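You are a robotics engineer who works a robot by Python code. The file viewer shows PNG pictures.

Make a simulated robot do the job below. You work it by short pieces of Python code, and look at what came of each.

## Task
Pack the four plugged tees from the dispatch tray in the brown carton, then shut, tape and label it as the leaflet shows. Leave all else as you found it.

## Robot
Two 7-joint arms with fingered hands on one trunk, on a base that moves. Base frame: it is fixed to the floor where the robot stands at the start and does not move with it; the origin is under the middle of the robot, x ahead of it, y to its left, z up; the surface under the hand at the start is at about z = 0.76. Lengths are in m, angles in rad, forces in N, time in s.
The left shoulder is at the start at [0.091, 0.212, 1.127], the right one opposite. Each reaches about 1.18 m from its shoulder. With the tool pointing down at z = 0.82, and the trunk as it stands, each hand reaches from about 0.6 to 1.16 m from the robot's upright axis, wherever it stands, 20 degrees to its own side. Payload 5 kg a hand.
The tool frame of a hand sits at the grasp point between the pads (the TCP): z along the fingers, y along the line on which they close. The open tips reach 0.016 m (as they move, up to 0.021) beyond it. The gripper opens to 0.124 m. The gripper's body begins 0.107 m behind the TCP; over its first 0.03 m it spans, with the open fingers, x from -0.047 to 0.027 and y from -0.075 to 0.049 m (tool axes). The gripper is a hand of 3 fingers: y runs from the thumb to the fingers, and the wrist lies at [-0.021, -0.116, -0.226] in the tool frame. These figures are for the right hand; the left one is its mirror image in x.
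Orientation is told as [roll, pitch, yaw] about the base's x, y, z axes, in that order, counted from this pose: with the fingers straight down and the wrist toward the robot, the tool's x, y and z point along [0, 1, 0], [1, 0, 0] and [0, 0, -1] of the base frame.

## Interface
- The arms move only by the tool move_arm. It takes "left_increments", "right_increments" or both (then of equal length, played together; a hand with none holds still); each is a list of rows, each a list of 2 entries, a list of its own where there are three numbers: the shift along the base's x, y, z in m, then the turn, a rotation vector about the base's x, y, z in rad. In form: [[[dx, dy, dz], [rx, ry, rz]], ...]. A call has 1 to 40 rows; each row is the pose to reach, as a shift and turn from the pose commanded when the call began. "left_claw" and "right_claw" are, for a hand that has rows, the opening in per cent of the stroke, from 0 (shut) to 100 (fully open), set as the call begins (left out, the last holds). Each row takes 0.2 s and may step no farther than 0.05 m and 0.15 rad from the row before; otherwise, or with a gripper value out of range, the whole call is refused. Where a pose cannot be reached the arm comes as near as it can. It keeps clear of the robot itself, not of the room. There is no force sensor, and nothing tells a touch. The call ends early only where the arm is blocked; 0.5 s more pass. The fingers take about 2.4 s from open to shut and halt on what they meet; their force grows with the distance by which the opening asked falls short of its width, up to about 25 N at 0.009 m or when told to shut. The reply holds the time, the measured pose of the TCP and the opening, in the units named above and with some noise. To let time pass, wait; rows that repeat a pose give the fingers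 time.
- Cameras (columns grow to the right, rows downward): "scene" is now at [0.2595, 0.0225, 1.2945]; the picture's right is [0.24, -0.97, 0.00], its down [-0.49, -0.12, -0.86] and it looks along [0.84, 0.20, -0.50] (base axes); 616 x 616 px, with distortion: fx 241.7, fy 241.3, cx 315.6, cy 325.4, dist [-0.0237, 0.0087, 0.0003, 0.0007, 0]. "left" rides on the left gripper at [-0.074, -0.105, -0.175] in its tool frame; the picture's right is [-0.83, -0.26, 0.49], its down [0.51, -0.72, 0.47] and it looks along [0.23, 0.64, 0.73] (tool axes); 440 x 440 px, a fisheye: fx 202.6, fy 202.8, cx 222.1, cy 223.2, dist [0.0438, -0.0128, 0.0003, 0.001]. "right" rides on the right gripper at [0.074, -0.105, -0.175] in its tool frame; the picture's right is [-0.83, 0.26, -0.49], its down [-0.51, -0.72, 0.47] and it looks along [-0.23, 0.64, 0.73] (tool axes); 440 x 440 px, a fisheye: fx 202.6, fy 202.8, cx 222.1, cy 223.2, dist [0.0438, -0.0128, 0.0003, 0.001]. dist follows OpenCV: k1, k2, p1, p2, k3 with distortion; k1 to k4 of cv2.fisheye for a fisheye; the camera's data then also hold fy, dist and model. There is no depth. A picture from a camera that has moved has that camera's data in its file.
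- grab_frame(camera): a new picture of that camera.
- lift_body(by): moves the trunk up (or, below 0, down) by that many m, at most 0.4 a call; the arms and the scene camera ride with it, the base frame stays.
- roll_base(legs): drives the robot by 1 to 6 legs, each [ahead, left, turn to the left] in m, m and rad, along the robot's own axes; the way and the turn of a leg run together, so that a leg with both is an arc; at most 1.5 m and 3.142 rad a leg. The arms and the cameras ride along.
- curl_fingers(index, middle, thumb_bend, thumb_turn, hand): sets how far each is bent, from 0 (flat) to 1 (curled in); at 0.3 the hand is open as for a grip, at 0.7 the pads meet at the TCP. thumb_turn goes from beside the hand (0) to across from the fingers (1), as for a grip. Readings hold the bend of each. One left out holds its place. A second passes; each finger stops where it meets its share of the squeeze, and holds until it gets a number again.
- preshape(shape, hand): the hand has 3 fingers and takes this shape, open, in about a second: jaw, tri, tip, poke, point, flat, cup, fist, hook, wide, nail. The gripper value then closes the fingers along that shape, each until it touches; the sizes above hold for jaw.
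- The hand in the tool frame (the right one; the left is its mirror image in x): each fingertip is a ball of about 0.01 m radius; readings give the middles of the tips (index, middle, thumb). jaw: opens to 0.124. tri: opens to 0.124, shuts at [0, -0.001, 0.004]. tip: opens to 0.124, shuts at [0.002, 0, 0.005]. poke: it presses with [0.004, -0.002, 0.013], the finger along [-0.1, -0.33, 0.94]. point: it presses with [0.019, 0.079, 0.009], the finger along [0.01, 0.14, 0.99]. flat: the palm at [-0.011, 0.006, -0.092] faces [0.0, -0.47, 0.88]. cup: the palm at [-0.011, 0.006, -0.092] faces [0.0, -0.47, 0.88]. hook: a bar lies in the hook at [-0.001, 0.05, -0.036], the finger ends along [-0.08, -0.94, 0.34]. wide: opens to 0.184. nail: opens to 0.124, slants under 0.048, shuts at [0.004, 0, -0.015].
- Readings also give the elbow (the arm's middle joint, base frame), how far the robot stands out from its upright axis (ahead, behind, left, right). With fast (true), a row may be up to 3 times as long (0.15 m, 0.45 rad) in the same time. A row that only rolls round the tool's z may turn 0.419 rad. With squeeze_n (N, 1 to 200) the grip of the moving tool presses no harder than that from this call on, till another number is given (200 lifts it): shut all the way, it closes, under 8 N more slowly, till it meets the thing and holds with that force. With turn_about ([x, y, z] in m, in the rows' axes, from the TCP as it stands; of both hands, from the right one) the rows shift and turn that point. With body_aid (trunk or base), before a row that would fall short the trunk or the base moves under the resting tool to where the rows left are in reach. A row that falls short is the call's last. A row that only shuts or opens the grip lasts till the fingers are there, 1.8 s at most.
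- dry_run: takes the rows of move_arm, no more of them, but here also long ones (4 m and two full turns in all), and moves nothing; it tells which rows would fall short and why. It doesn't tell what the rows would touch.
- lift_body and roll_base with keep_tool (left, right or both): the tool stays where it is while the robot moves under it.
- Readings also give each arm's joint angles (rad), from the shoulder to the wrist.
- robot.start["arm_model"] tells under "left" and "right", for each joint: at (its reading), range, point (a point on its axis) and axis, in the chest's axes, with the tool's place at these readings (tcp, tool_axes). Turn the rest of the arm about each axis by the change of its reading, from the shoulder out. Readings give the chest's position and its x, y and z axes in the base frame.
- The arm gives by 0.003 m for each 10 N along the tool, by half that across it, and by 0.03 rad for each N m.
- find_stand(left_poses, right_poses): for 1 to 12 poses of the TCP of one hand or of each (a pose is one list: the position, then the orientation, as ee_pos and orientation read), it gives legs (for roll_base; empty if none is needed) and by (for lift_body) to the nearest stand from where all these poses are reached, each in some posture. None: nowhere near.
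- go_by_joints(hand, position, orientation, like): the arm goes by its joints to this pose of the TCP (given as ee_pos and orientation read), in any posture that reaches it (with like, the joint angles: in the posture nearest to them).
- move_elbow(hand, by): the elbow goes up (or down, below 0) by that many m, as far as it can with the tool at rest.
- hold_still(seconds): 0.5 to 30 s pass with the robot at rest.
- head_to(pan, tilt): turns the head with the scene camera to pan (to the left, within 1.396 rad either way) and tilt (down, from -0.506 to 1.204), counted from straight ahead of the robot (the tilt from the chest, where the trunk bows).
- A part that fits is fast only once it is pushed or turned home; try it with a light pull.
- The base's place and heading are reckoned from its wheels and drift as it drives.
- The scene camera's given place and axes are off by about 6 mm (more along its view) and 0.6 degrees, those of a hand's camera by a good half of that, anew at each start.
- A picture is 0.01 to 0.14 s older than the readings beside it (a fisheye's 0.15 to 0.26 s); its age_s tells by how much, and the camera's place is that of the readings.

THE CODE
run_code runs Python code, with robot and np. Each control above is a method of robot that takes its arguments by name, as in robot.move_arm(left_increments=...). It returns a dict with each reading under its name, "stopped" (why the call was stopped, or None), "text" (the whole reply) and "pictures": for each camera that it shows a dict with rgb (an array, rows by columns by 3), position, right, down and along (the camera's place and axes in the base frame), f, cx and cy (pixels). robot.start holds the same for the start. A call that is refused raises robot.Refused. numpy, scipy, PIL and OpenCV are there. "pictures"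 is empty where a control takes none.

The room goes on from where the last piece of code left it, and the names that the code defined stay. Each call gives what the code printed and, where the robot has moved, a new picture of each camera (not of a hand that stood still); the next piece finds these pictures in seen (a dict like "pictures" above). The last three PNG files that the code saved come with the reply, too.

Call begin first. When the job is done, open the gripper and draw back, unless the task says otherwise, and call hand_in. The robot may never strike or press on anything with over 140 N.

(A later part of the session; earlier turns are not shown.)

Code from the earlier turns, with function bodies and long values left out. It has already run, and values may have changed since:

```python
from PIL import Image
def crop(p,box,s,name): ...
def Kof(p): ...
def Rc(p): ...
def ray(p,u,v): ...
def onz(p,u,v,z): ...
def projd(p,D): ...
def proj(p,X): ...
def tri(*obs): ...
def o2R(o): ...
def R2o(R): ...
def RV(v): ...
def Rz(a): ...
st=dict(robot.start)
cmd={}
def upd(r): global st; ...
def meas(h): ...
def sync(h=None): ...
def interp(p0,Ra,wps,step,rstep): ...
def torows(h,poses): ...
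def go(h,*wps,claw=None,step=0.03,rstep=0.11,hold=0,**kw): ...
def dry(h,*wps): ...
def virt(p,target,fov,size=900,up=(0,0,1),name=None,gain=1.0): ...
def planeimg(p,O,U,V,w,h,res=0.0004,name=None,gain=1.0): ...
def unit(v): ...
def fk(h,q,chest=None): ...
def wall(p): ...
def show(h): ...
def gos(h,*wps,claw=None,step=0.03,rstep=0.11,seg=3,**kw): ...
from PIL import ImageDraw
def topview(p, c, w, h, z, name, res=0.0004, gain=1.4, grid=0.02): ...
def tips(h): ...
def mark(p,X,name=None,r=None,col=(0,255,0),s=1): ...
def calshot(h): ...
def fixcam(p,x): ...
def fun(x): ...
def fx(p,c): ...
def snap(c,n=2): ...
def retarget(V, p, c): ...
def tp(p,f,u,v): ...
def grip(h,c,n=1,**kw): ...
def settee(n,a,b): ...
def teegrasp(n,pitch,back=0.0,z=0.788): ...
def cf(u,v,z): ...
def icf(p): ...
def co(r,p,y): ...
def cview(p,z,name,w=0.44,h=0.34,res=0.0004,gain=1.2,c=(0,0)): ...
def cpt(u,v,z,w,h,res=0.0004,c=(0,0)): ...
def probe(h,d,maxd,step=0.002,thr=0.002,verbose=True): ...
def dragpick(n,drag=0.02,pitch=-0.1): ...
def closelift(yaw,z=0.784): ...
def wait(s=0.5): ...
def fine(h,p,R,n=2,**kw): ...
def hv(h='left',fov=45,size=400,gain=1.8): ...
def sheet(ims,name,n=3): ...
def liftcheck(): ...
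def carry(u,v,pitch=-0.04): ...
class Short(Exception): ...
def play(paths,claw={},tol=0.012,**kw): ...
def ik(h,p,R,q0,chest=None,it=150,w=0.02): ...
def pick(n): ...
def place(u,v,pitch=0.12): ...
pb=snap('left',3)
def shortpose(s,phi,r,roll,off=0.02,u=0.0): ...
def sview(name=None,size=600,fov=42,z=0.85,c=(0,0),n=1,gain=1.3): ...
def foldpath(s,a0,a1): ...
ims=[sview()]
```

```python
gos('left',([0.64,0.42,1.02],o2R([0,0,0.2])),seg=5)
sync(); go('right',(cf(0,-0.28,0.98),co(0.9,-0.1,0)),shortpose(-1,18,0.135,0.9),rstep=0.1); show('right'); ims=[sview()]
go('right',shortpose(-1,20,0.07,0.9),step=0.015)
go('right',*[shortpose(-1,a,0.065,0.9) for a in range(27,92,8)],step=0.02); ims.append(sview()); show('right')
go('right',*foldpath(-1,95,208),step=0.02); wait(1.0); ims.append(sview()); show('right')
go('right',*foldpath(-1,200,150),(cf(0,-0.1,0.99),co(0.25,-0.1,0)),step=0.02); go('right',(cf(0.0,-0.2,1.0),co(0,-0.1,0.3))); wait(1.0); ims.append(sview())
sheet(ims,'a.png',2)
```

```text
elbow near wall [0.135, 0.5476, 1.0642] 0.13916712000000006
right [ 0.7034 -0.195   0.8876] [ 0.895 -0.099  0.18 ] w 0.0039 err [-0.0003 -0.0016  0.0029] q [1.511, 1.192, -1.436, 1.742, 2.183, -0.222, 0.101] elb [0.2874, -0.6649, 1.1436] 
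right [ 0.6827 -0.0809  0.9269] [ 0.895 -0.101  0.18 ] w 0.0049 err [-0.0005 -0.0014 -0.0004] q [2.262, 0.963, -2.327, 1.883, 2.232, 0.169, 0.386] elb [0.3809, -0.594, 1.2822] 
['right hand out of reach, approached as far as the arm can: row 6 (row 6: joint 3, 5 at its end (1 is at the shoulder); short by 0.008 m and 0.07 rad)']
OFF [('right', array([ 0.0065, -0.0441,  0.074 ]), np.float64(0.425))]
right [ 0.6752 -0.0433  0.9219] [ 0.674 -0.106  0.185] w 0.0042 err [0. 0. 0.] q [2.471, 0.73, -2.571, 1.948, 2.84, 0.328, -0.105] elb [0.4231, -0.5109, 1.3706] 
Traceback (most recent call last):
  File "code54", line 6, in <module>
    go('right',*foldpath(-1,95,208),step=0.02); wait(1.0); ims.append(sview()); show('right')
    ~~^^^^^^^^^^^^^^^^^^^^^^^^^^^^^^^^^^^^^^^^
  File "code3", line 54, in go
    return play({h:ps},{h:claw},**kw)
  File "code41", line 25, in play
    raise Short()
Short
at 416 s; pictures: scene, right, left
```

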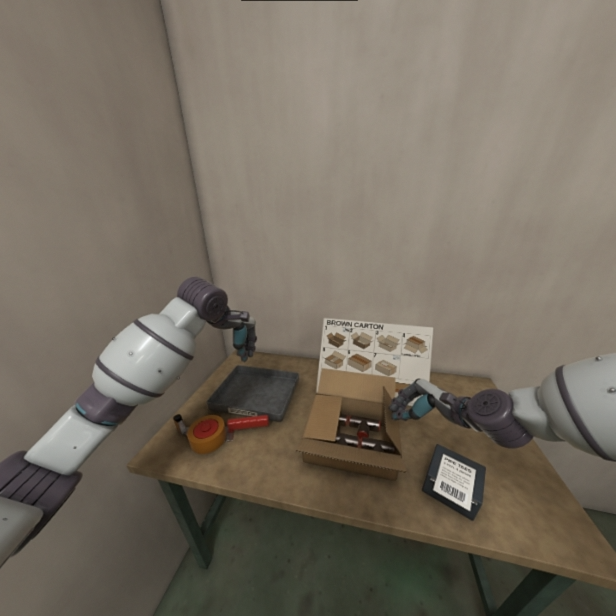

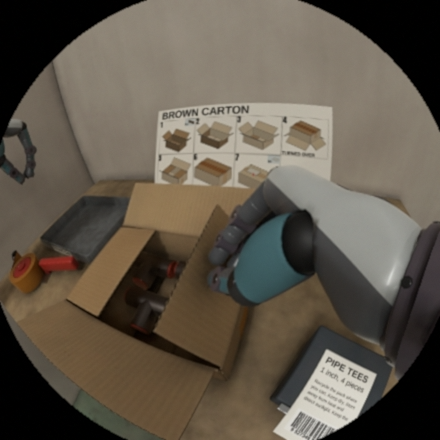

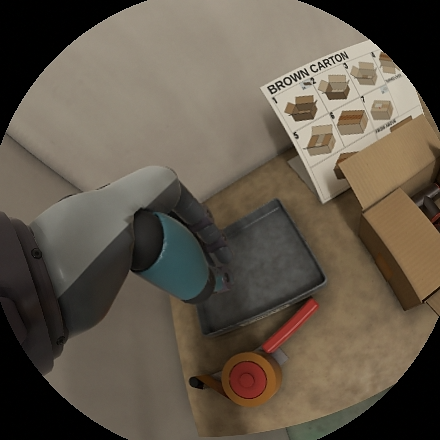

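```python
def joints(h,p,R,like):
    q,e,pts=ik(h,np.array(p,float),R,like); 
    r=upd(robot.go_by_joints(hand=h,position=list(map(float,p)),orientation=R2o(R).tolist(),like=q.tolist())); sync(h); show(h); return r
go('right',(cf(0,-0.17,0.97),co(0.8,-0.1,0)),(cf(0,-0.25,1.05),co(0.85,-0.1,0))); show('right')
joints('right',cf(0,-0.22,1.06),co(0.6,-0.1,0),[1.1,0.6,-0.5,1.95,0.8,-1.4,0.8])
def dryp(h,wps,step=0.03,rstep=0.11):
    ps=interp(*cmd[h],wps,step,rstep); k=max(1,int(np.ceil(len(ps)/40))); ps=ps[::-1][::k][::-1]
    t=robot.dry_run(**{h+'_increments':torows(h,ps)})['text'].split('\n')[0]; print(h,t); return 'every row' in t
dryp('right',[shortpose(-1,80,0.07,0.9)]+foldpath(-1,95,208))
sview('a.png');
```

```text
right [ 0.7031 -0.1767  1.0489] [ 0.84  -0.098  0.18 ] w 0.0044 err [ 0.0024  0.0004 -0.0011] q [2.548, 1.159, -2.356, 1.897, 2.229, -0.159, 0.393] elb [0.298, -0.6619, 1.3245] 
right [ 0.696  -0.1476  1.061 ] [ 0.603 -0.1    0.176] w 0.0044 err [0. 0. 0.] q [1.262, 1.007, -0.632, 1.979, 1.166, -1.009, 0.93] elb [0.3111, -0.6202, 1.0752] 
right every row is in reach
at 423 s; pictures: scene, right, a.png
```

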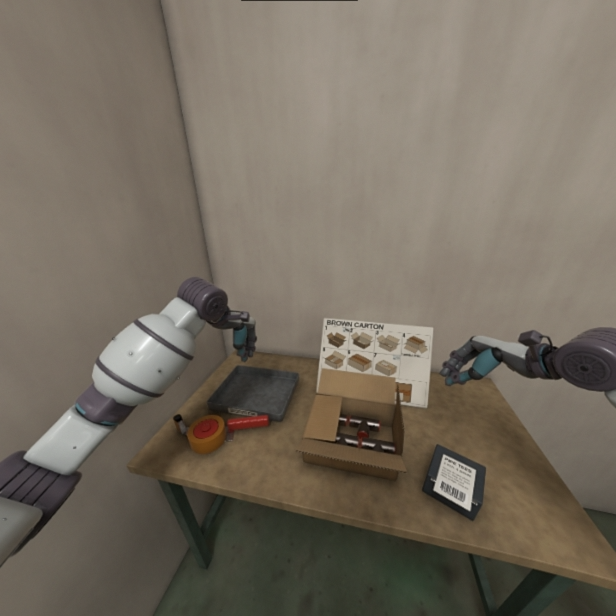

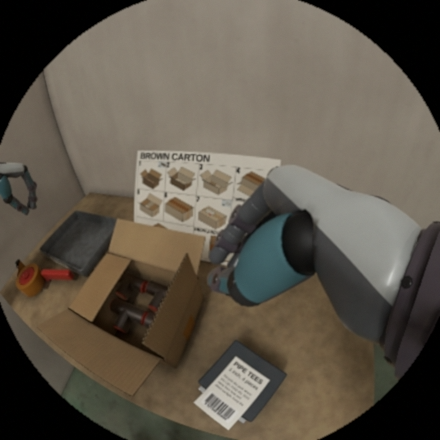

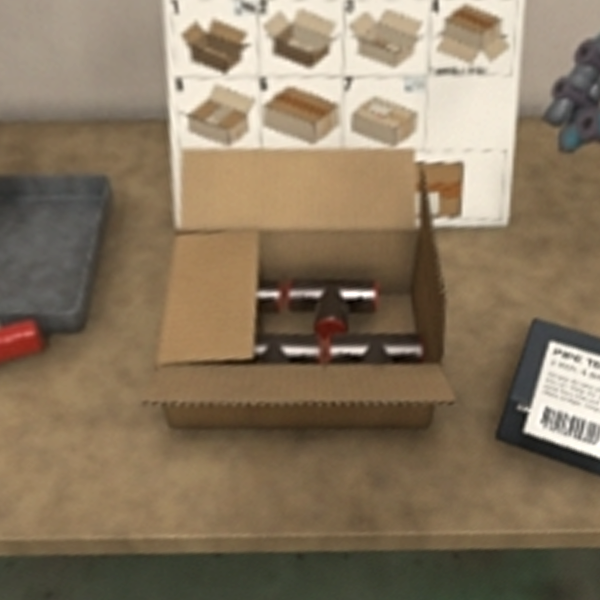

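```python
upd(robot.move_elbow(hand='right',by=-0.08))
go('right',(cf(0,-0.2,0.95),co(0.8,-0.1,0)),shortpose(-1,80,0.065,0.85)); show('right')
go('right',*foldpath(-1,95,210),step=0.02); wait(1.0); ims=[sview()]; show('right')
go('right',*foldpath(-1,200,150),(cf(0,-0.1,0.99),co(0.25,-0.1,0)),step=0.02); go('right',(cf(0.02,-0.14,0.98),co(0,0.0,0.3))); wait(1.0); ims.append(sview())
sheet(ims,'a.png',2); p=snap('right',3); cview(p,0.864,'b.png');
```

```text
right [ 0.6861 -0.0906  0.9199] [ 0.848 -0.104  0.178] w 0.0044 err [ 0.0008  0.0008 -0.0026] q [0.838, 0.688, -0.337, 1.88, 1.107, -0.883, 0.691] elb [0.2446, -0.5338, 0.906] 
right [0.667  0.002  0.8483] [ 0.246 -0.1    0.176] w 0.004 err [-0.0018  0.0017  0.0026] q [1.038, 0.524, -0.707, 1.93, 0.398, -1.302, 0.911] elb [0.3158, -0.4448, 0.9023]
at 436 s; pictures: scene, right, a.png, b.png
```

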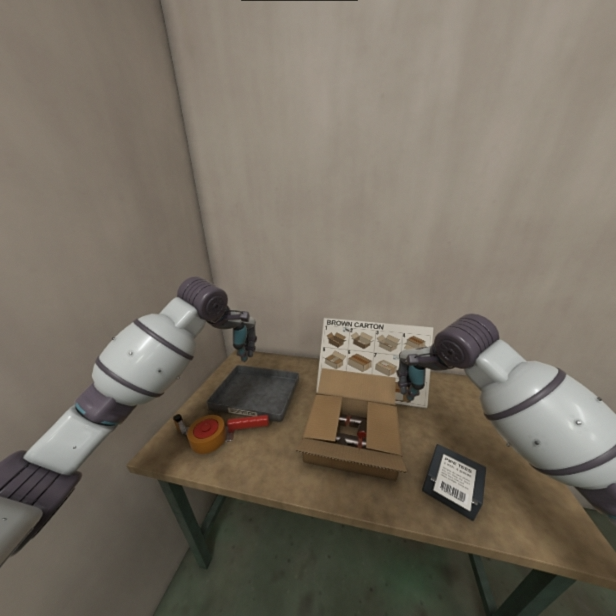

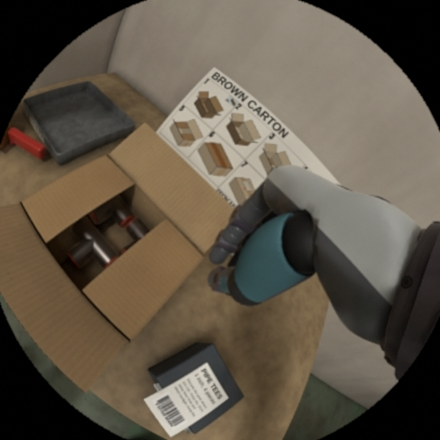

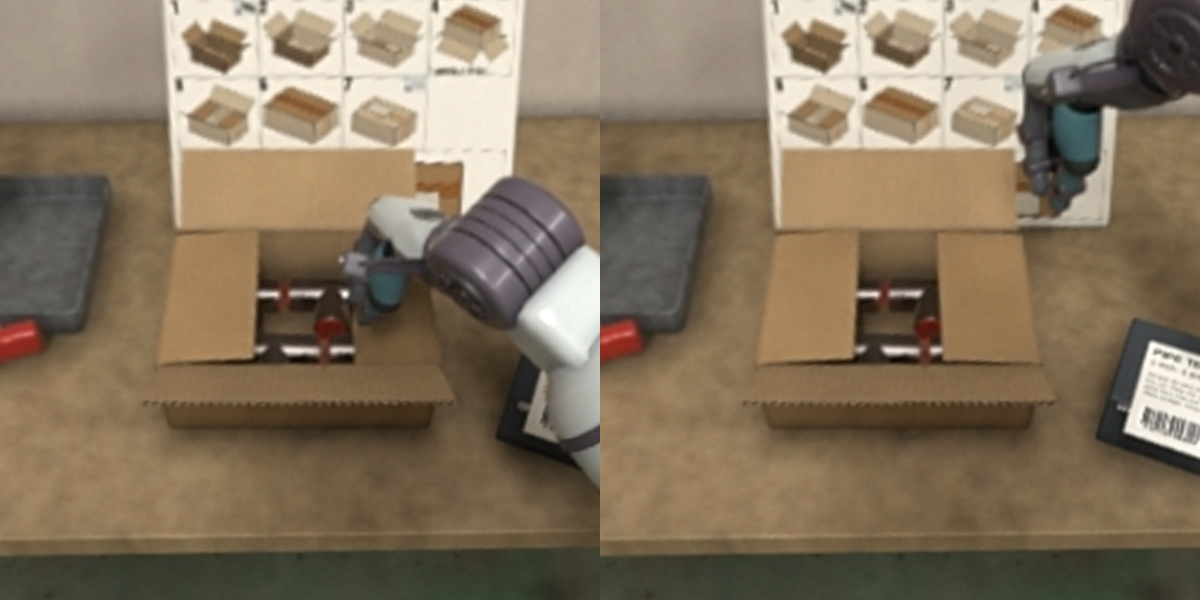

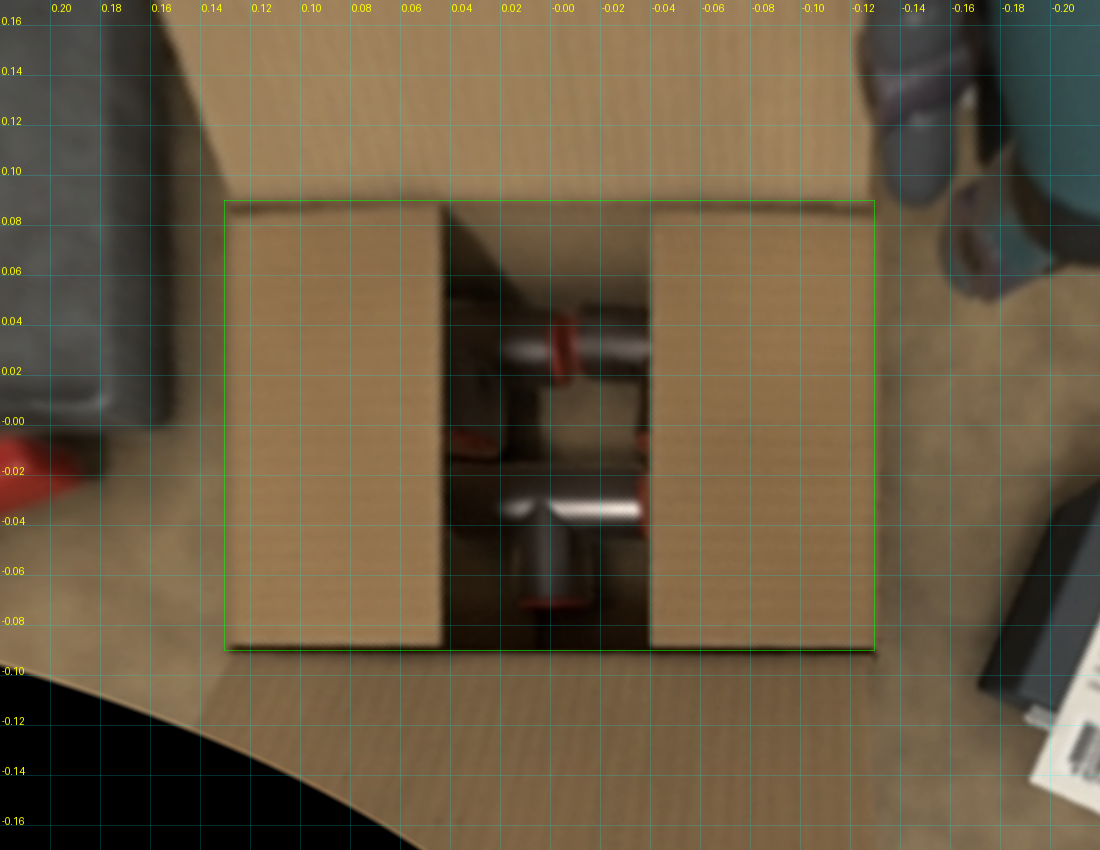

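```python
HZ=0.866
def longpose(s,phi,r,R,tip,v=0.0,off=0.012):
    a=np.radians(phi); X=cf(s*(0.092+r*np.cos(a)+off*np.sin(a)),v,HZ+r*np.sin(a)-off*np.cos(a)); return X-R@tip,R
upd(robot.move_elbow(hand='right',by=0.08)); sync()
Rf=co(0,0.3,0)
go('right',(cf(0.1,-0.02,1.0),Rf),claw=66,hold=3); wait(); ft=np.array(st['right_fingertips']); fm=ft[:2].mean(0); print(ft); show('right')
path=[longpose(1,32,0.075,Rf,fm)]+[longpose(1,a,0.068,Rf,fm) for a in range(40,180,8)]
p0=longpose(1,30,0.125,Rf,fm); p1=longpose(1,22,0.105,Rf,fm)
if dryp('right',[(p0[0]+[0,0,0.04],Rf),p0,p1]+path):
    go('right',(p0[0]+[0,0,0.04],Rf),p0,p1,step=0.02); show('right'); ims=[sview()]
    go('right',*path[:4],step=0.012); ims.append(sview()); sheet(ims,'a.png',2)
```

```text
[[ 0.0096  0.0501  0.0053]
 [-0.0158  0.05    0.0045]
 [ 0.0003 -0.0517  0.0037]]
right [0.7577 0.0665 1.0008] [-0.001  0.296  0.184] w 0.0798 err [-0.0007 -0.0005  0.0008] q [1.74, 0.337, -1.066, 1.372, 0.925, -1.663, 0.841] elb [0.4878, -0.3211, 1.1228] 
right every row is in reach
right [0.7996 0.0978 0.9122] [-0.001  0.296  0.184] w 0.0798 err [-0.0015 -0.0004 -0.0015] q [1.696, 0.234, -1.11, 1.14, 0.859, -1.503, 0.766] elb [0.4857, -0.2714, 1.0977]
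at 443 s; pictures: scene, right, a.png
```

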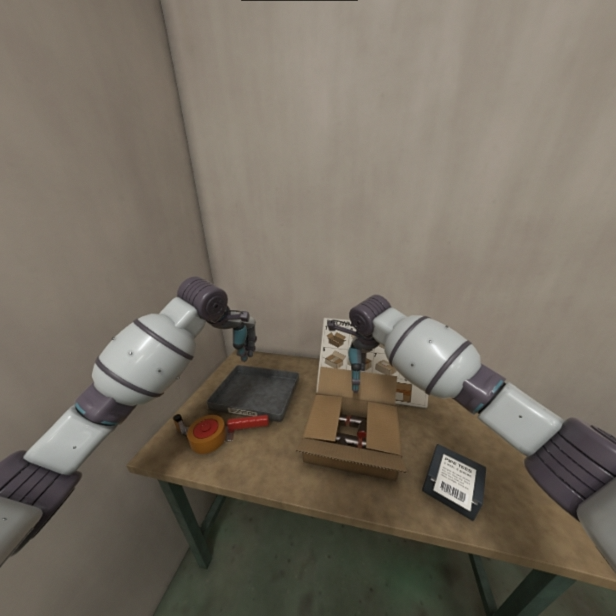

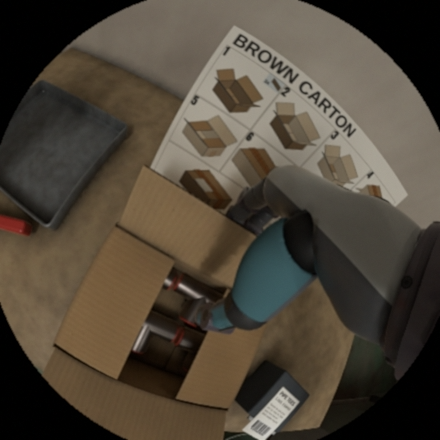

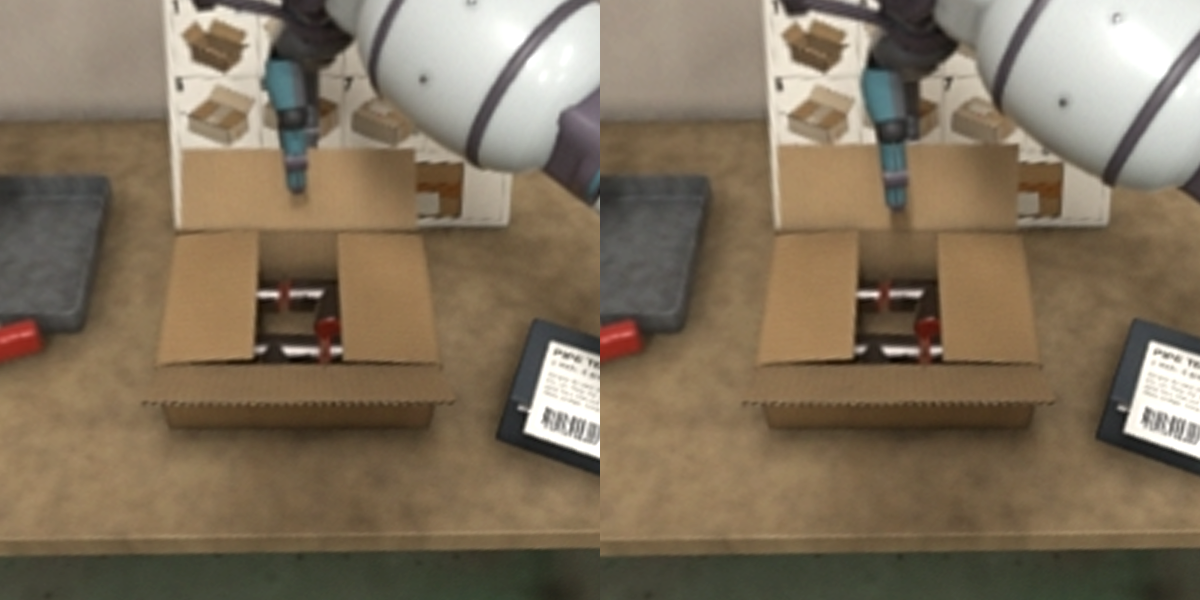

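```python
go('right',*path[4:10],step=0.015); ims=[sview()]
go('right',*path[10:],step=0.015); wait(); ims.append(sview()); show('right'); print(icf(tips('right')))
probe('right',[0,0,-1],0.016,thr=0.0025); print(icf(tips('right'))); wait(2.0); ims.append(sview())
go('right',*path[::-1][:6],(cf(0.02,0,1.0),Rf),step=0.015); go('right',(cf(0.0,-0.2,1.0),co(0,0,0.6))); wait(1.0); ims.append(sview())
sheet(ims,'a.png',2)
```

```text
right [0.6346 0.0692 0.9051] [0.003 0.29  0.182] w 0.0809 err [-0.0003  0.0009  0.0029] q [1.553, 0.429, -1.124, 1.726, 0.836, -1.682, 1.075] elb [0.4521, -0.3667, 1.051] 
[[ 0.0262  0.0126  0.8859]
 [ 0.0248 -0.0109  0.8856]
 [-0.0721  0.0042  0.9163]]
[(-0.9034, -0.0003), (-0.9015, -0.0004), (-0.8995, -0.0004), (-0.8981, -0.001), (-0.8958, -0.0007), (-0.895, -0.0019), (-0.8944, -0.0033)]
[[ 0.0241  0.0123  0.8763]
 [ 0.0252 -0.0099  0.8754]
 [-0.072   0.004   0.9054]]
at 460 s; pictures: scene, right, a.png
```

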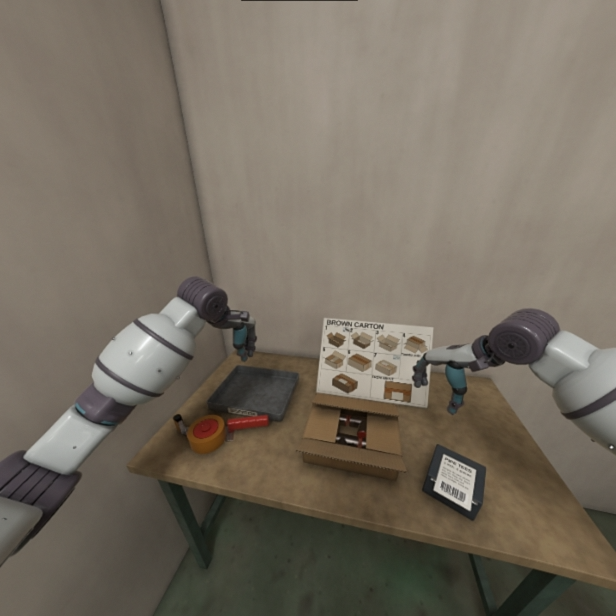

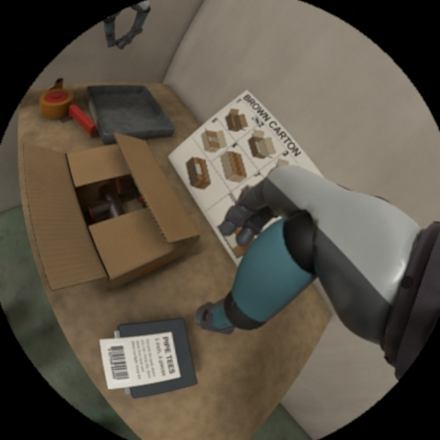

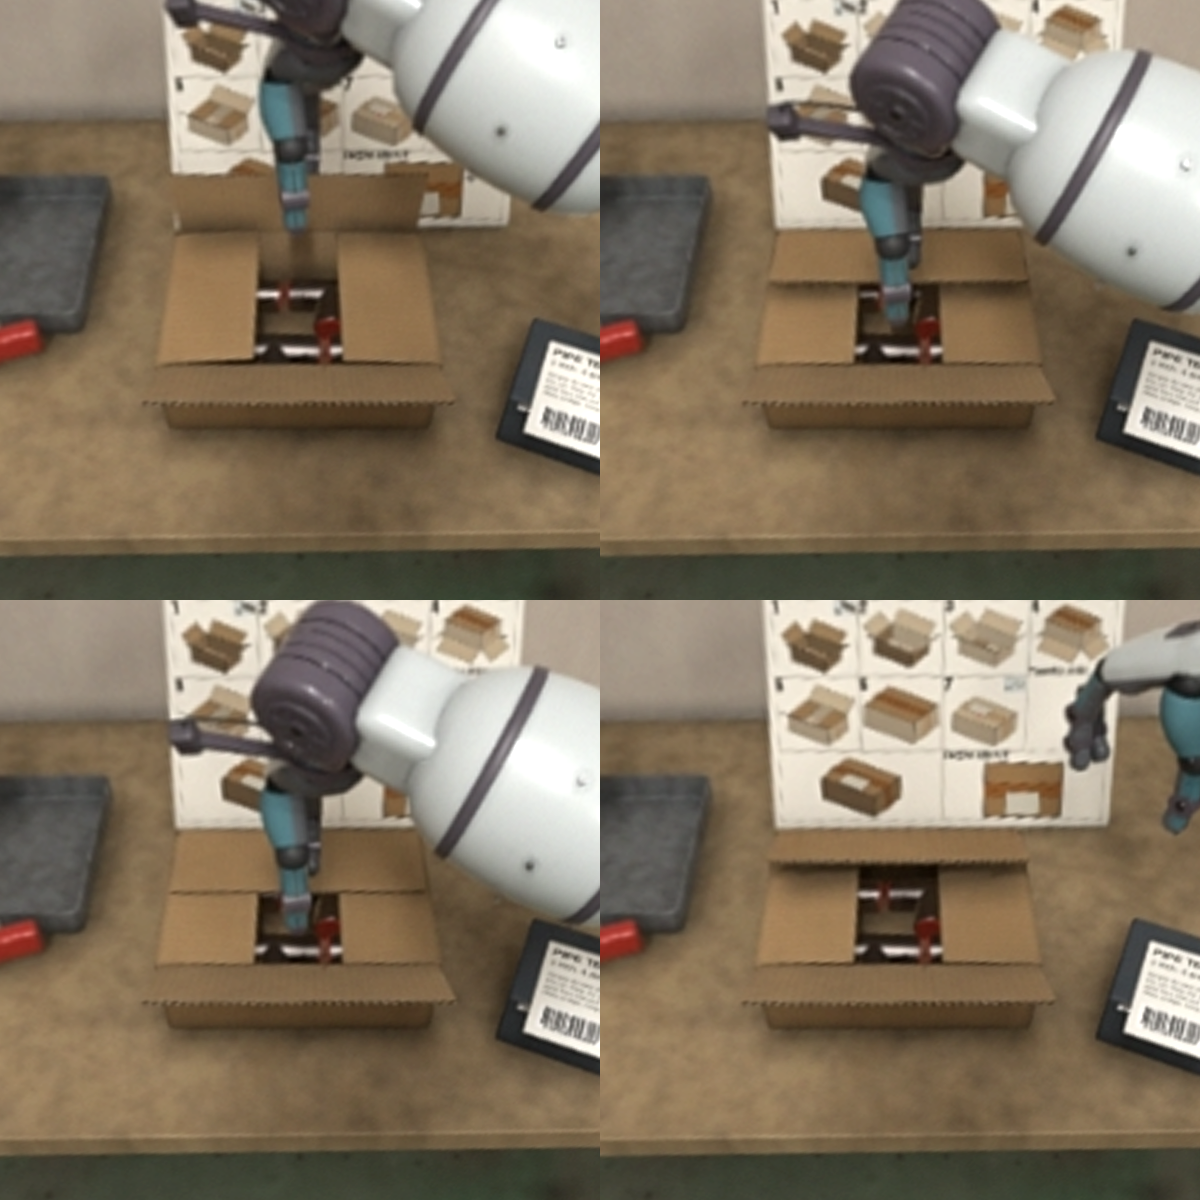

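```python
Rn=co(0,-0.5,0); th=ft[2]
path=[longpose(-1,28,0.075,Rn,th)]+[longpose(-1,a,0.068,Rn,th) for a in range(36,180,8)]
p0=longpose(-1,28,0.13,Rn,th); p1=longpose(-1,18,0.11,Rn,th); sync()
if dryp('right',[(p0[0]+[0,0,0.06],Rn),p0,p1]+path):
    go('right',(p0[0]+[0,0,0.07],Rn),p0,p1,step=0.02); show('right'); ims=[sview()]
    go('right',*path[:5],step=0.012); ims.append(sview()); sheet(ims,'a.png',2)
```

```text
right every row is in reach
right [0.5031 0.0407 0.9162] [ 0.006 -0.496  0.178] w 0.0809 err [ 0.0008 -0.0002 -0.0004] q [1.227, 0.56, -1.293, 2.361, -0.229, -1.721, 1.299] elb [0.3614, -0.4429, 0.9414]
at 466 s; pictures: scene, right, a.png
```

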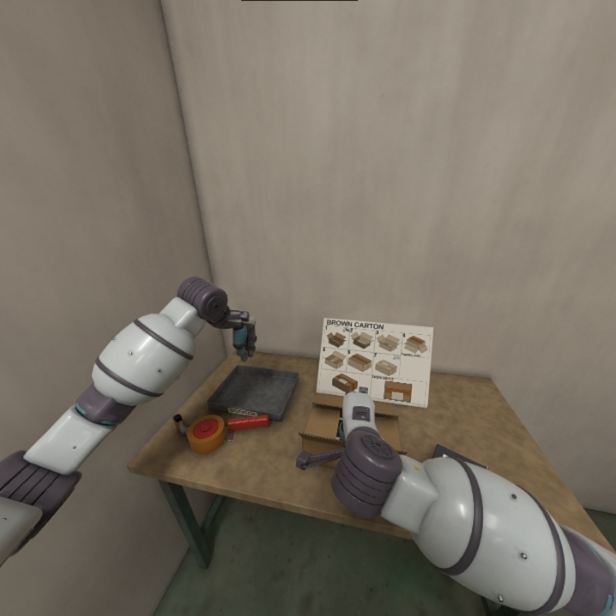

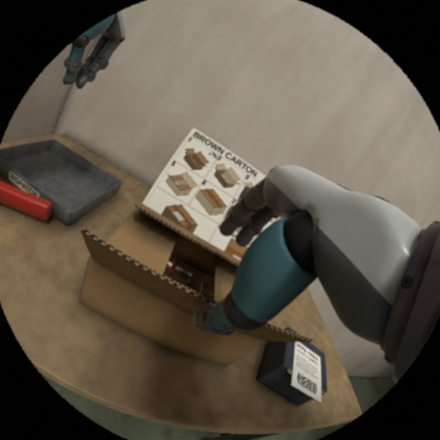

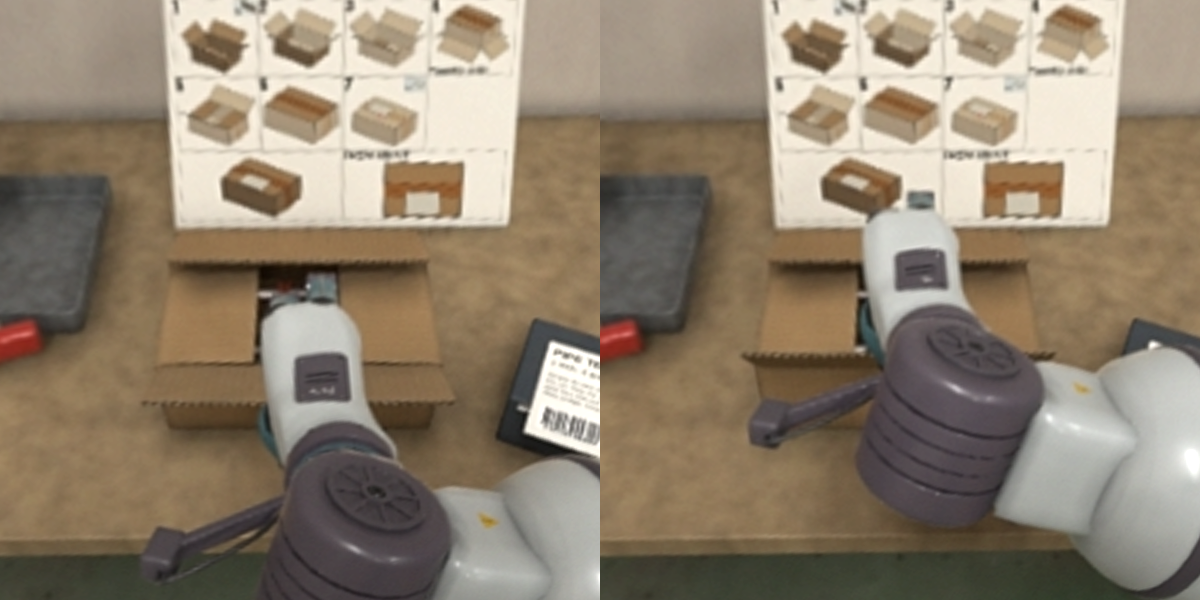

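```python
go('right',*path[5:12],step=0.015); ims=[sview()]
go('right',*path[12:],step=0.015); wait(); ims.append(sview()); show('right'); print(icf(tips('right')))
probe('right',[0,0,-1],0.016,thr=0.0025); print(icf(tips('right'))); wait(2.0); ims.append(sview())
go('right',*path[::-1][:6],(cf(0.0,0,1.0),Rn),step=0.015); go('right',(cf(0.0,-0.2,1.0),co(0,0,0.6))); wait(1.0); ims.append(sview())
sheet(ims,'a.png',2)
```

```text
right [0.6735 0.0718 0.9177] [ 0.008 -0.492  0.178] w 0.0777 err [-0.      0.      0.0023] q [1.344, 0.515, -1.176, 1.995, -0.056, -1.419, 1.243] elb [0.3989, -0.4125, 0.9757] 
[[ 0.0646  0.0079  0.9367]
 [ 0.0643 -0.0158  0.9364]
 [-0.0241 -0.0004  0.8918]]
[(-0.9176, -0.0019), (-0.9134, 0.0003), (-0.9111, 0.0006), (-0.9086, 0.0011), (-0.907, 0.0007), (-0.9044, 0.0013), (-0.9062, -0.0025)]
[[ 0.0648  0.0085  0.9272]
 [ 0.0643 -0.0154  0.9249]
 [-0.0254 -0.0006  0.8789]]
at 482 s; pictures: scene, right, a.png
```

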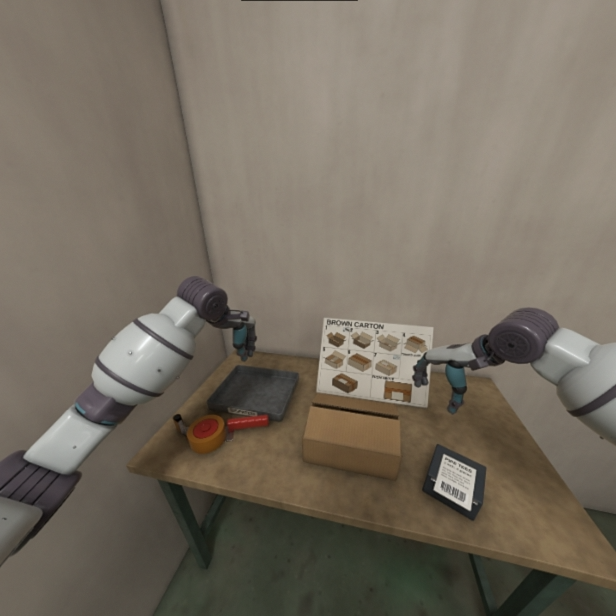

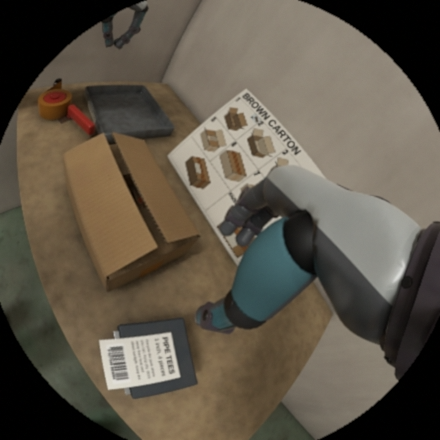

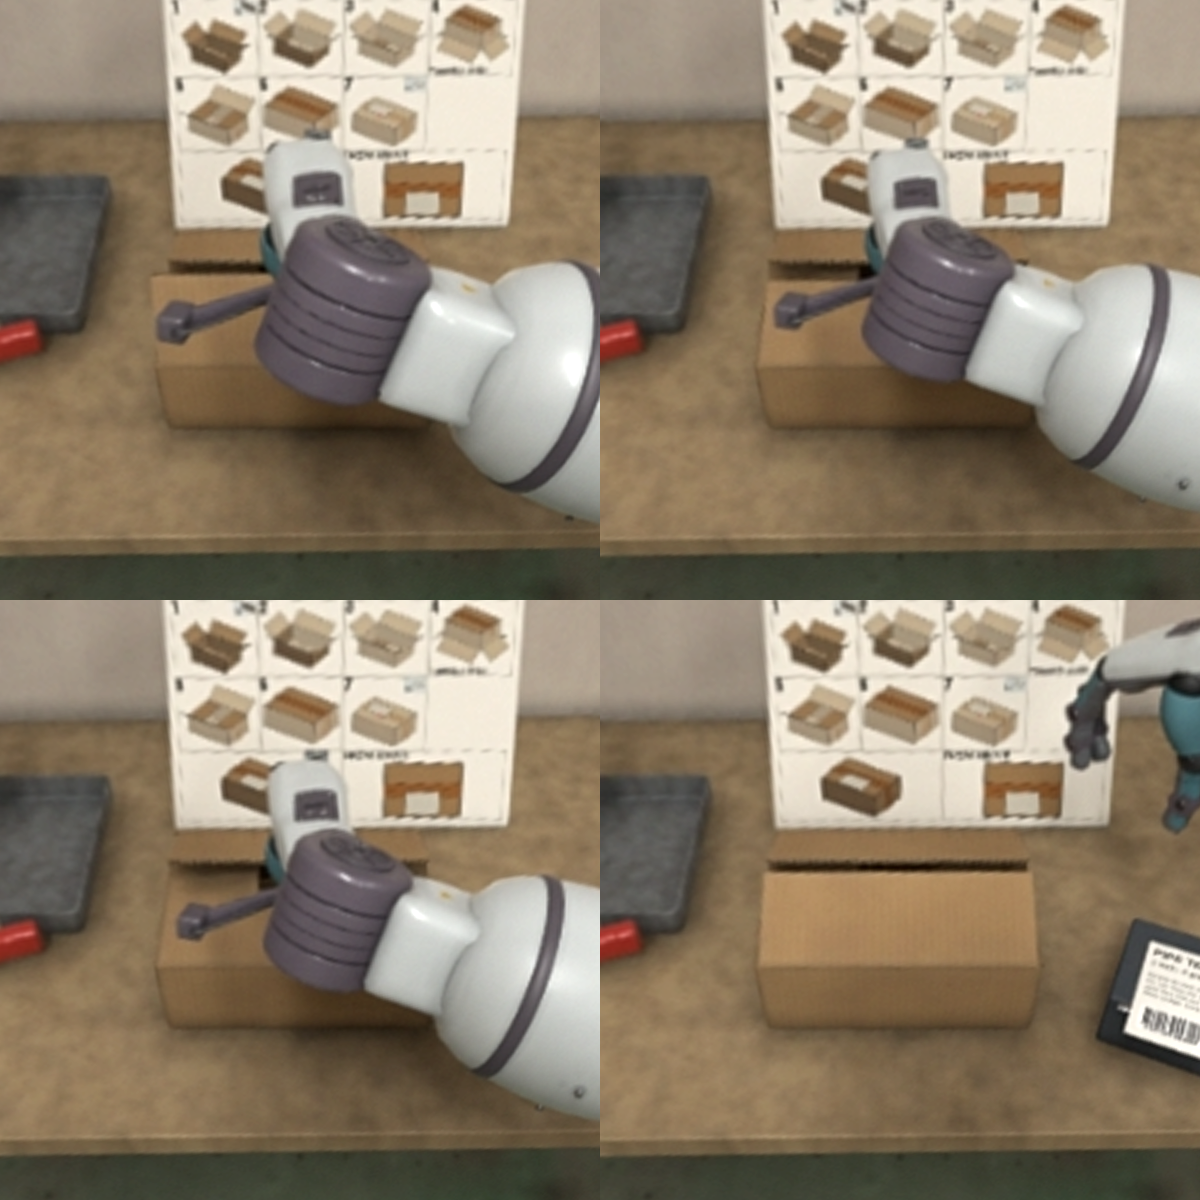

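```python
s=snap('scene',1); print(s['position'])
Rv=Rz(0.178)@RV([0,0.45,0])@o2R([0,0,np.pi/2])
Pv=np.array([0.50,0.06,1.13])
if dryp('right',[(Pv,Rv)]):
    go('right',(Pv+[0.1,-0.1,0],co(0,0.1,1.2)),(Pv,Rv)); wait(); show('right')
    def side(h='right',size=420):
        P,R=meas(h); s=snap('scene',2); res=0.0006
        im=planeimg(s,P+R@[0,0.11,-0.2],-R[:,1],R[:,2],0.25,0.25,res,None,1.4); I=Image.fromarray(im); d=ImageDraw.Draw(I,'RGBA')
        for k in np.arange(-0.2,0.11,0.02):
            d.line([((0.11-k)/res,0),((0.11-k)/res,I.height)],fill=(0,255,255,120 if abs(k)<1e-6 else 35)); d.line([(0,(k+0.2)/res),(I.width,(k+0.2)/res)],fill=(0,255,255,120 if abs(k)<1e-6 else 35))
        for t in st[h+'_fingertips']:
            u,v=(0.11-t[1])/res,(t[2]+0.2)/res; d.ellipse([u-15,v-15,u+15,v+15],outline=(0,255,0,255))
        print(st[h+'_shape'],st[h+'_bend'],st[h+'_fingertips'],st[h+'_grip_width'])
        return np.array(I)
    ims=[side()]
    grip('right',17,2); wait(1); ims.append(side())
    upd(robot.preshape(shape='hook',hand='right')); ims.append(side())
    grip('right',50,2); wait(1); ims.append(side())
    grip('right',0,2); wait(1.5); ims.append(side())
    upd(robot.preshape(shape='fist',hand='right')); wait(); ims.append(side())
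    sheet(ims,'a.png',3)
```

```text
[ 0.1325 -0.021   1.4281]
right every row is in reach
right [0.5016 0.0607 1.1294] [0.451 0.001 1.749] w 0.0823 err [ 0.0016  0.0007 -0.0006] q [1.726, 0.496, -0.962, 1.702, 1.969, -1.581, -0.19] elb [0.475, -0.3974, 1.1284] 
jaw [0.43, 0.44, 0.43, 0.99] [[0.0081, 0.0516, 0.0052], [-0.0156, 0.0503, 0.0056], [-0.0001, -0.0525, 0.0041]] 0.0823
jaw [0.63, 0.63, 0.63, 1.0] [[0.008, 0.0201, 0.0056], [-0.0156, 0.0201, 0.0053], [-0.0007, -0.0214, 0.003]] 0.0227
hook [0.58, 0.5, 0.78, 0.16] [[0.0125, 0.0437, -0.0187], [-0.0151, 0.0478, -0.0107], [0.0608, 0.0579, -0.0521]] 0.0399
hook [0.81, 0.79, 0.76, 0.13] [[0.0114, 0.0157, -0.0398], [-0.0154, 0.0158, -0.0341], [0.0614, 0.0591, -0.051]] 0.0201
hook [1.0, 1.0, 0.83, 0.13] [[0.0108, 0.0004, -0.0758], [-0.0135, -0.0012, -0.0748], [0.0496, 0.0639, -0.0547]] 0.0
fist [1.0, 1.0, 0.85, 0.83] [[0.0082, -0.0061, -0.0694], [-0.0139, -0.0093, -0.0687], [0.0266, 0.0207, -0.0223]] 0.0
at 498 s; pictures: scene, right, a.png
```

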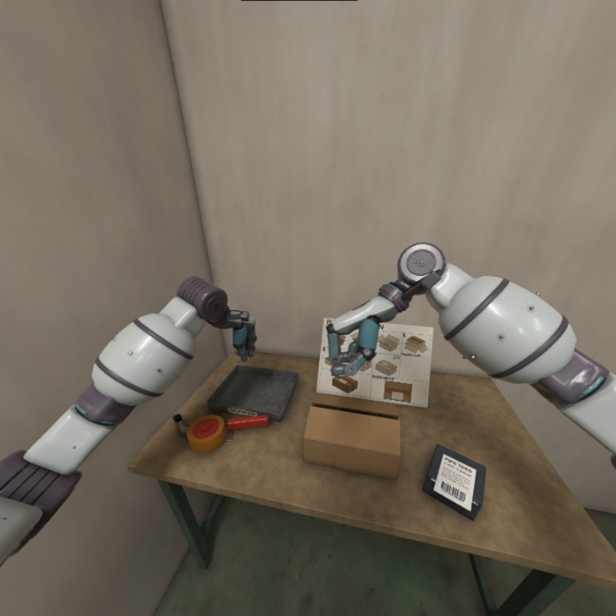

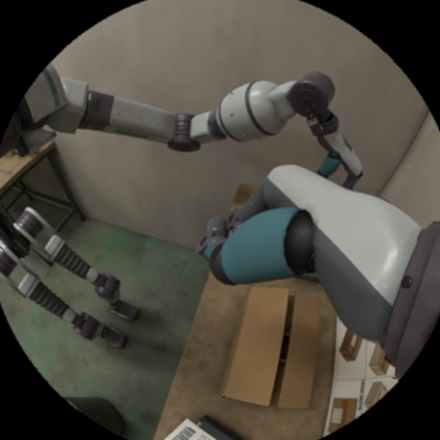

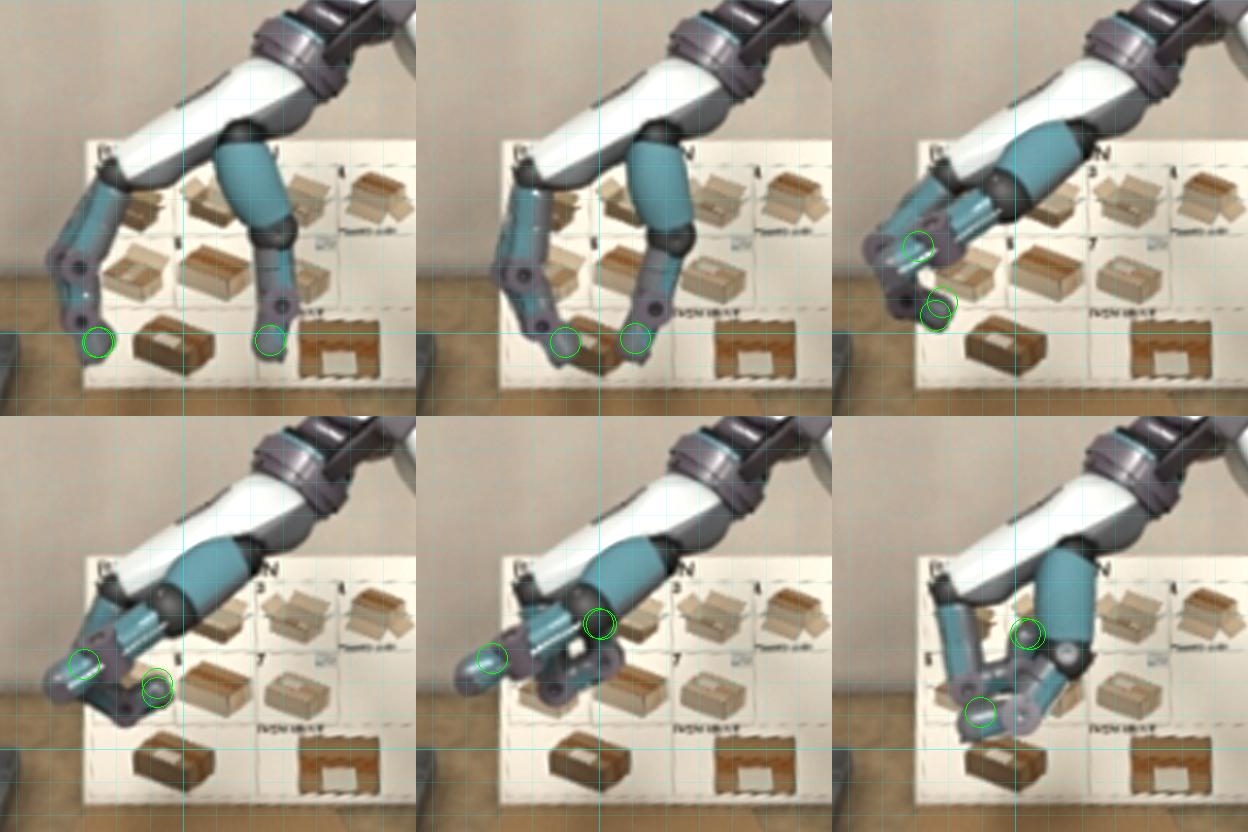

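```python
upd(robot.preshape(shape='jaw',hand='right')); sync()
print(gos('left',([0.76,0.58,1.08],o2R([0,0.2,0.25])),seg=3)); show('left')
GY=0.543; Rg=o2R([0,0,GY]); HB=np.array([0.550,0.4553,0.786])
g=HB-0.025*Rg[:,0]; g[2]=0.788
if dryp('right',[([0.6,0.15,1.08],o2R([0,0,0.9])),(g+[0,0,0.2],Rg),(g,Rg)]):
    go('right',([0.6,0.15,1.08],o2R([0,0,0.9])),(g+[0,0,0.2],Rg),claw=34); wait(); show('right')
    go('right',(g+[0,0,0.09],Rg),step=0.02); wait(); show('right')
    p=snap('right',3); tv=topview(p,(0.53,0.48),0.36,0.22,0.801,'a.png',0.0003)
    p=snap('left',3); topview(p,(0.53,0.48),0.36,0.22,0.801,'b.png',0.0003)
```

```text
True
left [0.7608 0.5799 1.0807] [0.003 0.199 0.251] w 0.0055 err [ 0.0008 -0.0001  0.0007] q [1.74, 0.593, -0.487, 0.887, 0.716, -1.581, 0.01] elb [0.297, 0.4638, 1.1549] wall 0.250 0.202
right every row is in reach
right [0.5627 0.4351 0.9898] [0.002 0.003 0.546] w 0.0409 err [-0.0002  0.0012  0.0018] q [1.957, -0.147, -1.531, 1.309, 0.897, -1.311, 1.157] elb [0.4663, -0.0876, 1.2054] 
right [0.5616 0.4325 0.8772] [0.002 0.003 0.546] w 0.0409 err [-0.0013 -0.0014 -0.0008] q [1.836, -0.154, -1.632, 1.265, 0.792, -1.203, 1.206] elb [0.4579, -0.0836, 1.1466] 
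a.png origin [0.64  0.66  0.801] res 0.0003
b.png origin [0.64  0.66  0.801] res 0.0003
at 510 s; pictures: scene, right, left, a.png, b.png
```

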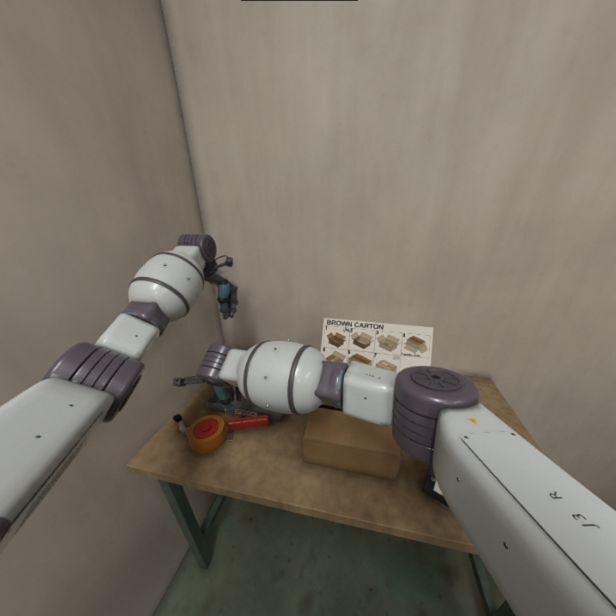

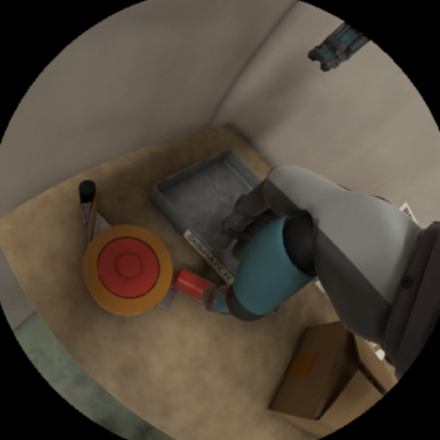

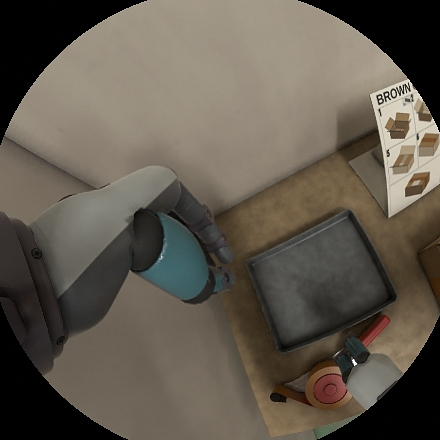

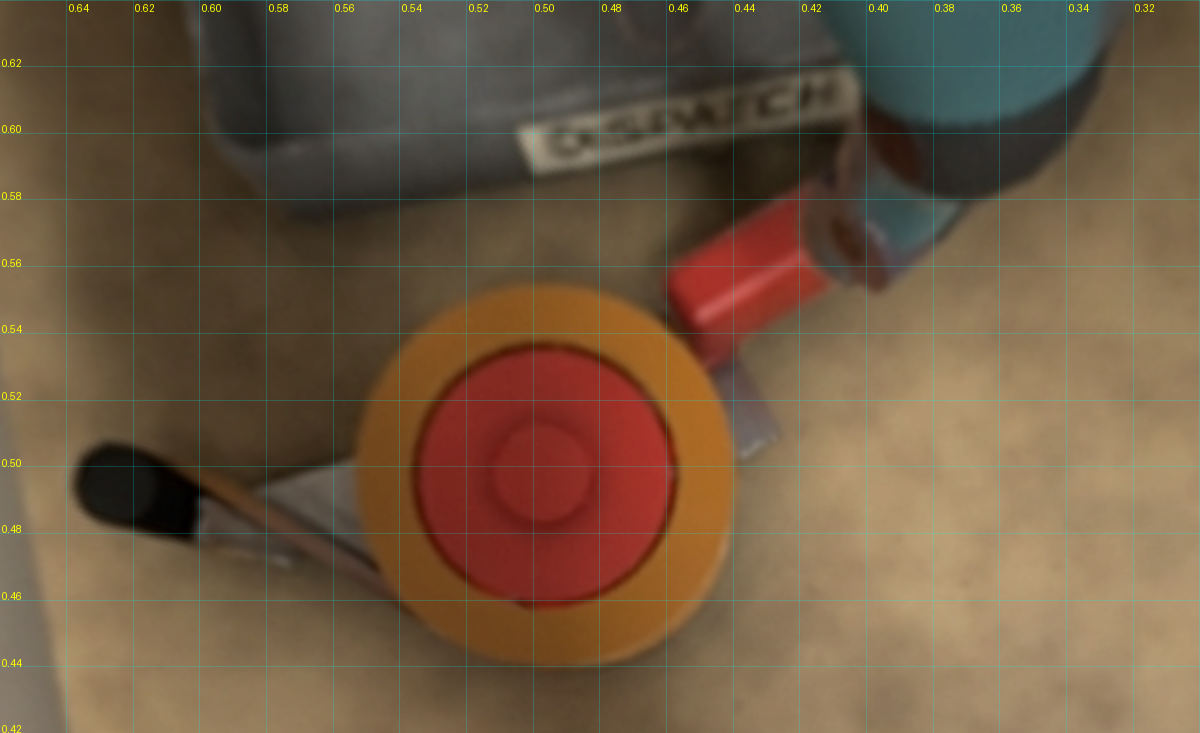

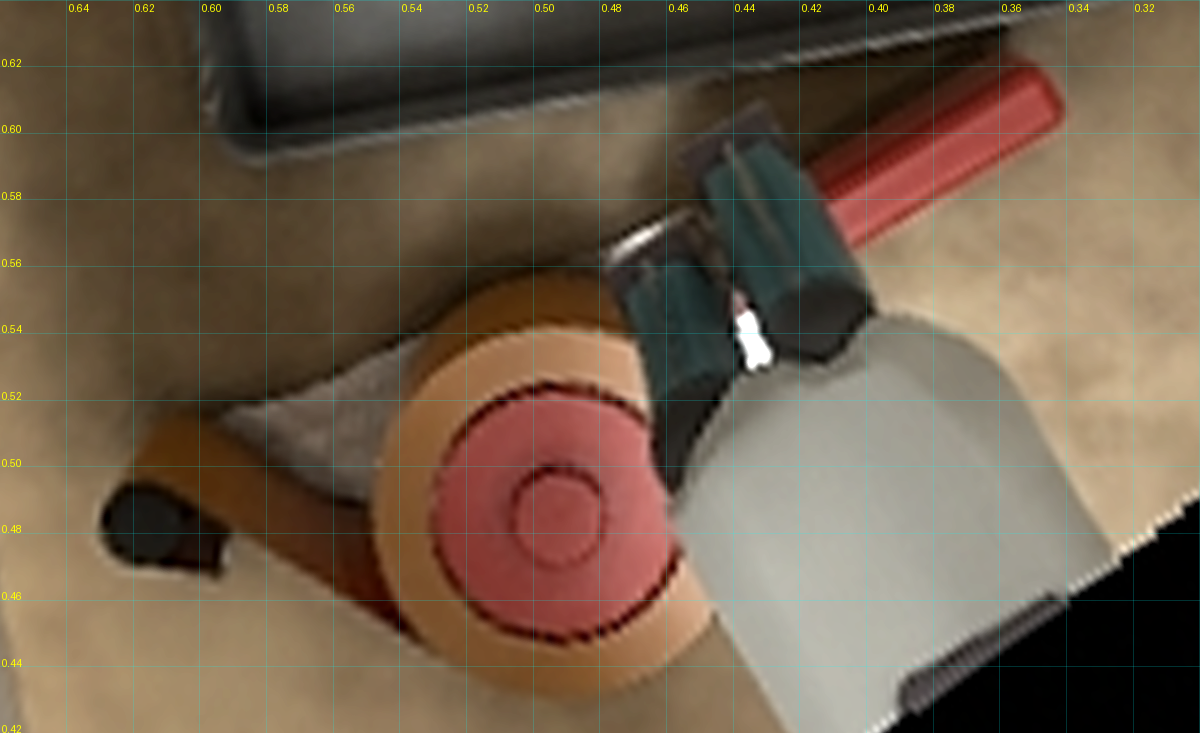

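```python
fine('right',g+[0,0,0.03],Rg); go('right',(cmd['right'][0]-[0,0,0.031],Rg),step=0.008,hold=2); show('right')
GP0=snap('right',3); GT0=meas('right')
def gview(name=None,h='right',c=(0.09,0.0,0.0),fov=75,size=600):
    p=snap(h,2); P,R=meas(h); return virt(p,P+R@np.array(c),fov,size,up=R[:,1],gain=1.6,name=name)['rgb']
ims=[gview()]
grip('right',0,1); wait(2.0); print(st['right_grip_width'],st['right_fingertips']); ims.append(gview()); GP1=snap('right',3); GT1=meas('right')
go('right',(cmd['right'][0]+[0,0,0.006],Rg),step=0.002); wait(); ims.append(gview()); show('right')
go('right',(cmd['right'][0]+[0,0,0.008],Rg),step=0.002); wait(2.0); ims.append(gview()); show('right'); print(st['right_fingertips'])
sheet(ims,'a.png',2)
```

```text
right [0.5638 0.4335 0.7867] [0.001 0.003 0.546] w 0.0417 err [ 0.0003 -0.0007  0.0004] q [1.695, -0.175, -1.644, 1.169, 0.663, -1.129, 1.19] elb [0.4364, -0.079, 1.088] 
0.0177 [[0.007, 0.0161, 0.0041], [-0.0147, 0.0174, 0.004], [0.0002, -0.0191, 0.0029]]
right [0.5639 0.4339 0.7928] [-0.001 -0.002  0.546] w 0.0174 err [ 0.0004 -0.0003  0.0005] q [1.7, -0.171, -1.639, 1.178, 0.663, -1.136, 1.189] elb [0.4374, -0.0829, 1.0857] 
right [0.5626 0.4339 0.7993] [0.003 0.002 0.541] w 0.0169 err [-0.0009 -0.0003 -0.001 ] q [1.705, -0.171, -1.627, 1.187, 0.672, -1.152, 1.189] elb [0.4376, -0.0796, 1.0897] 
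[[0.0065, 0.0172, 0.004], [-0.0165, 0.0173, 0.0037], [0.0002, -0.0191, 0.0029]]
at 523 s; pictures: scene, right, a.png
```

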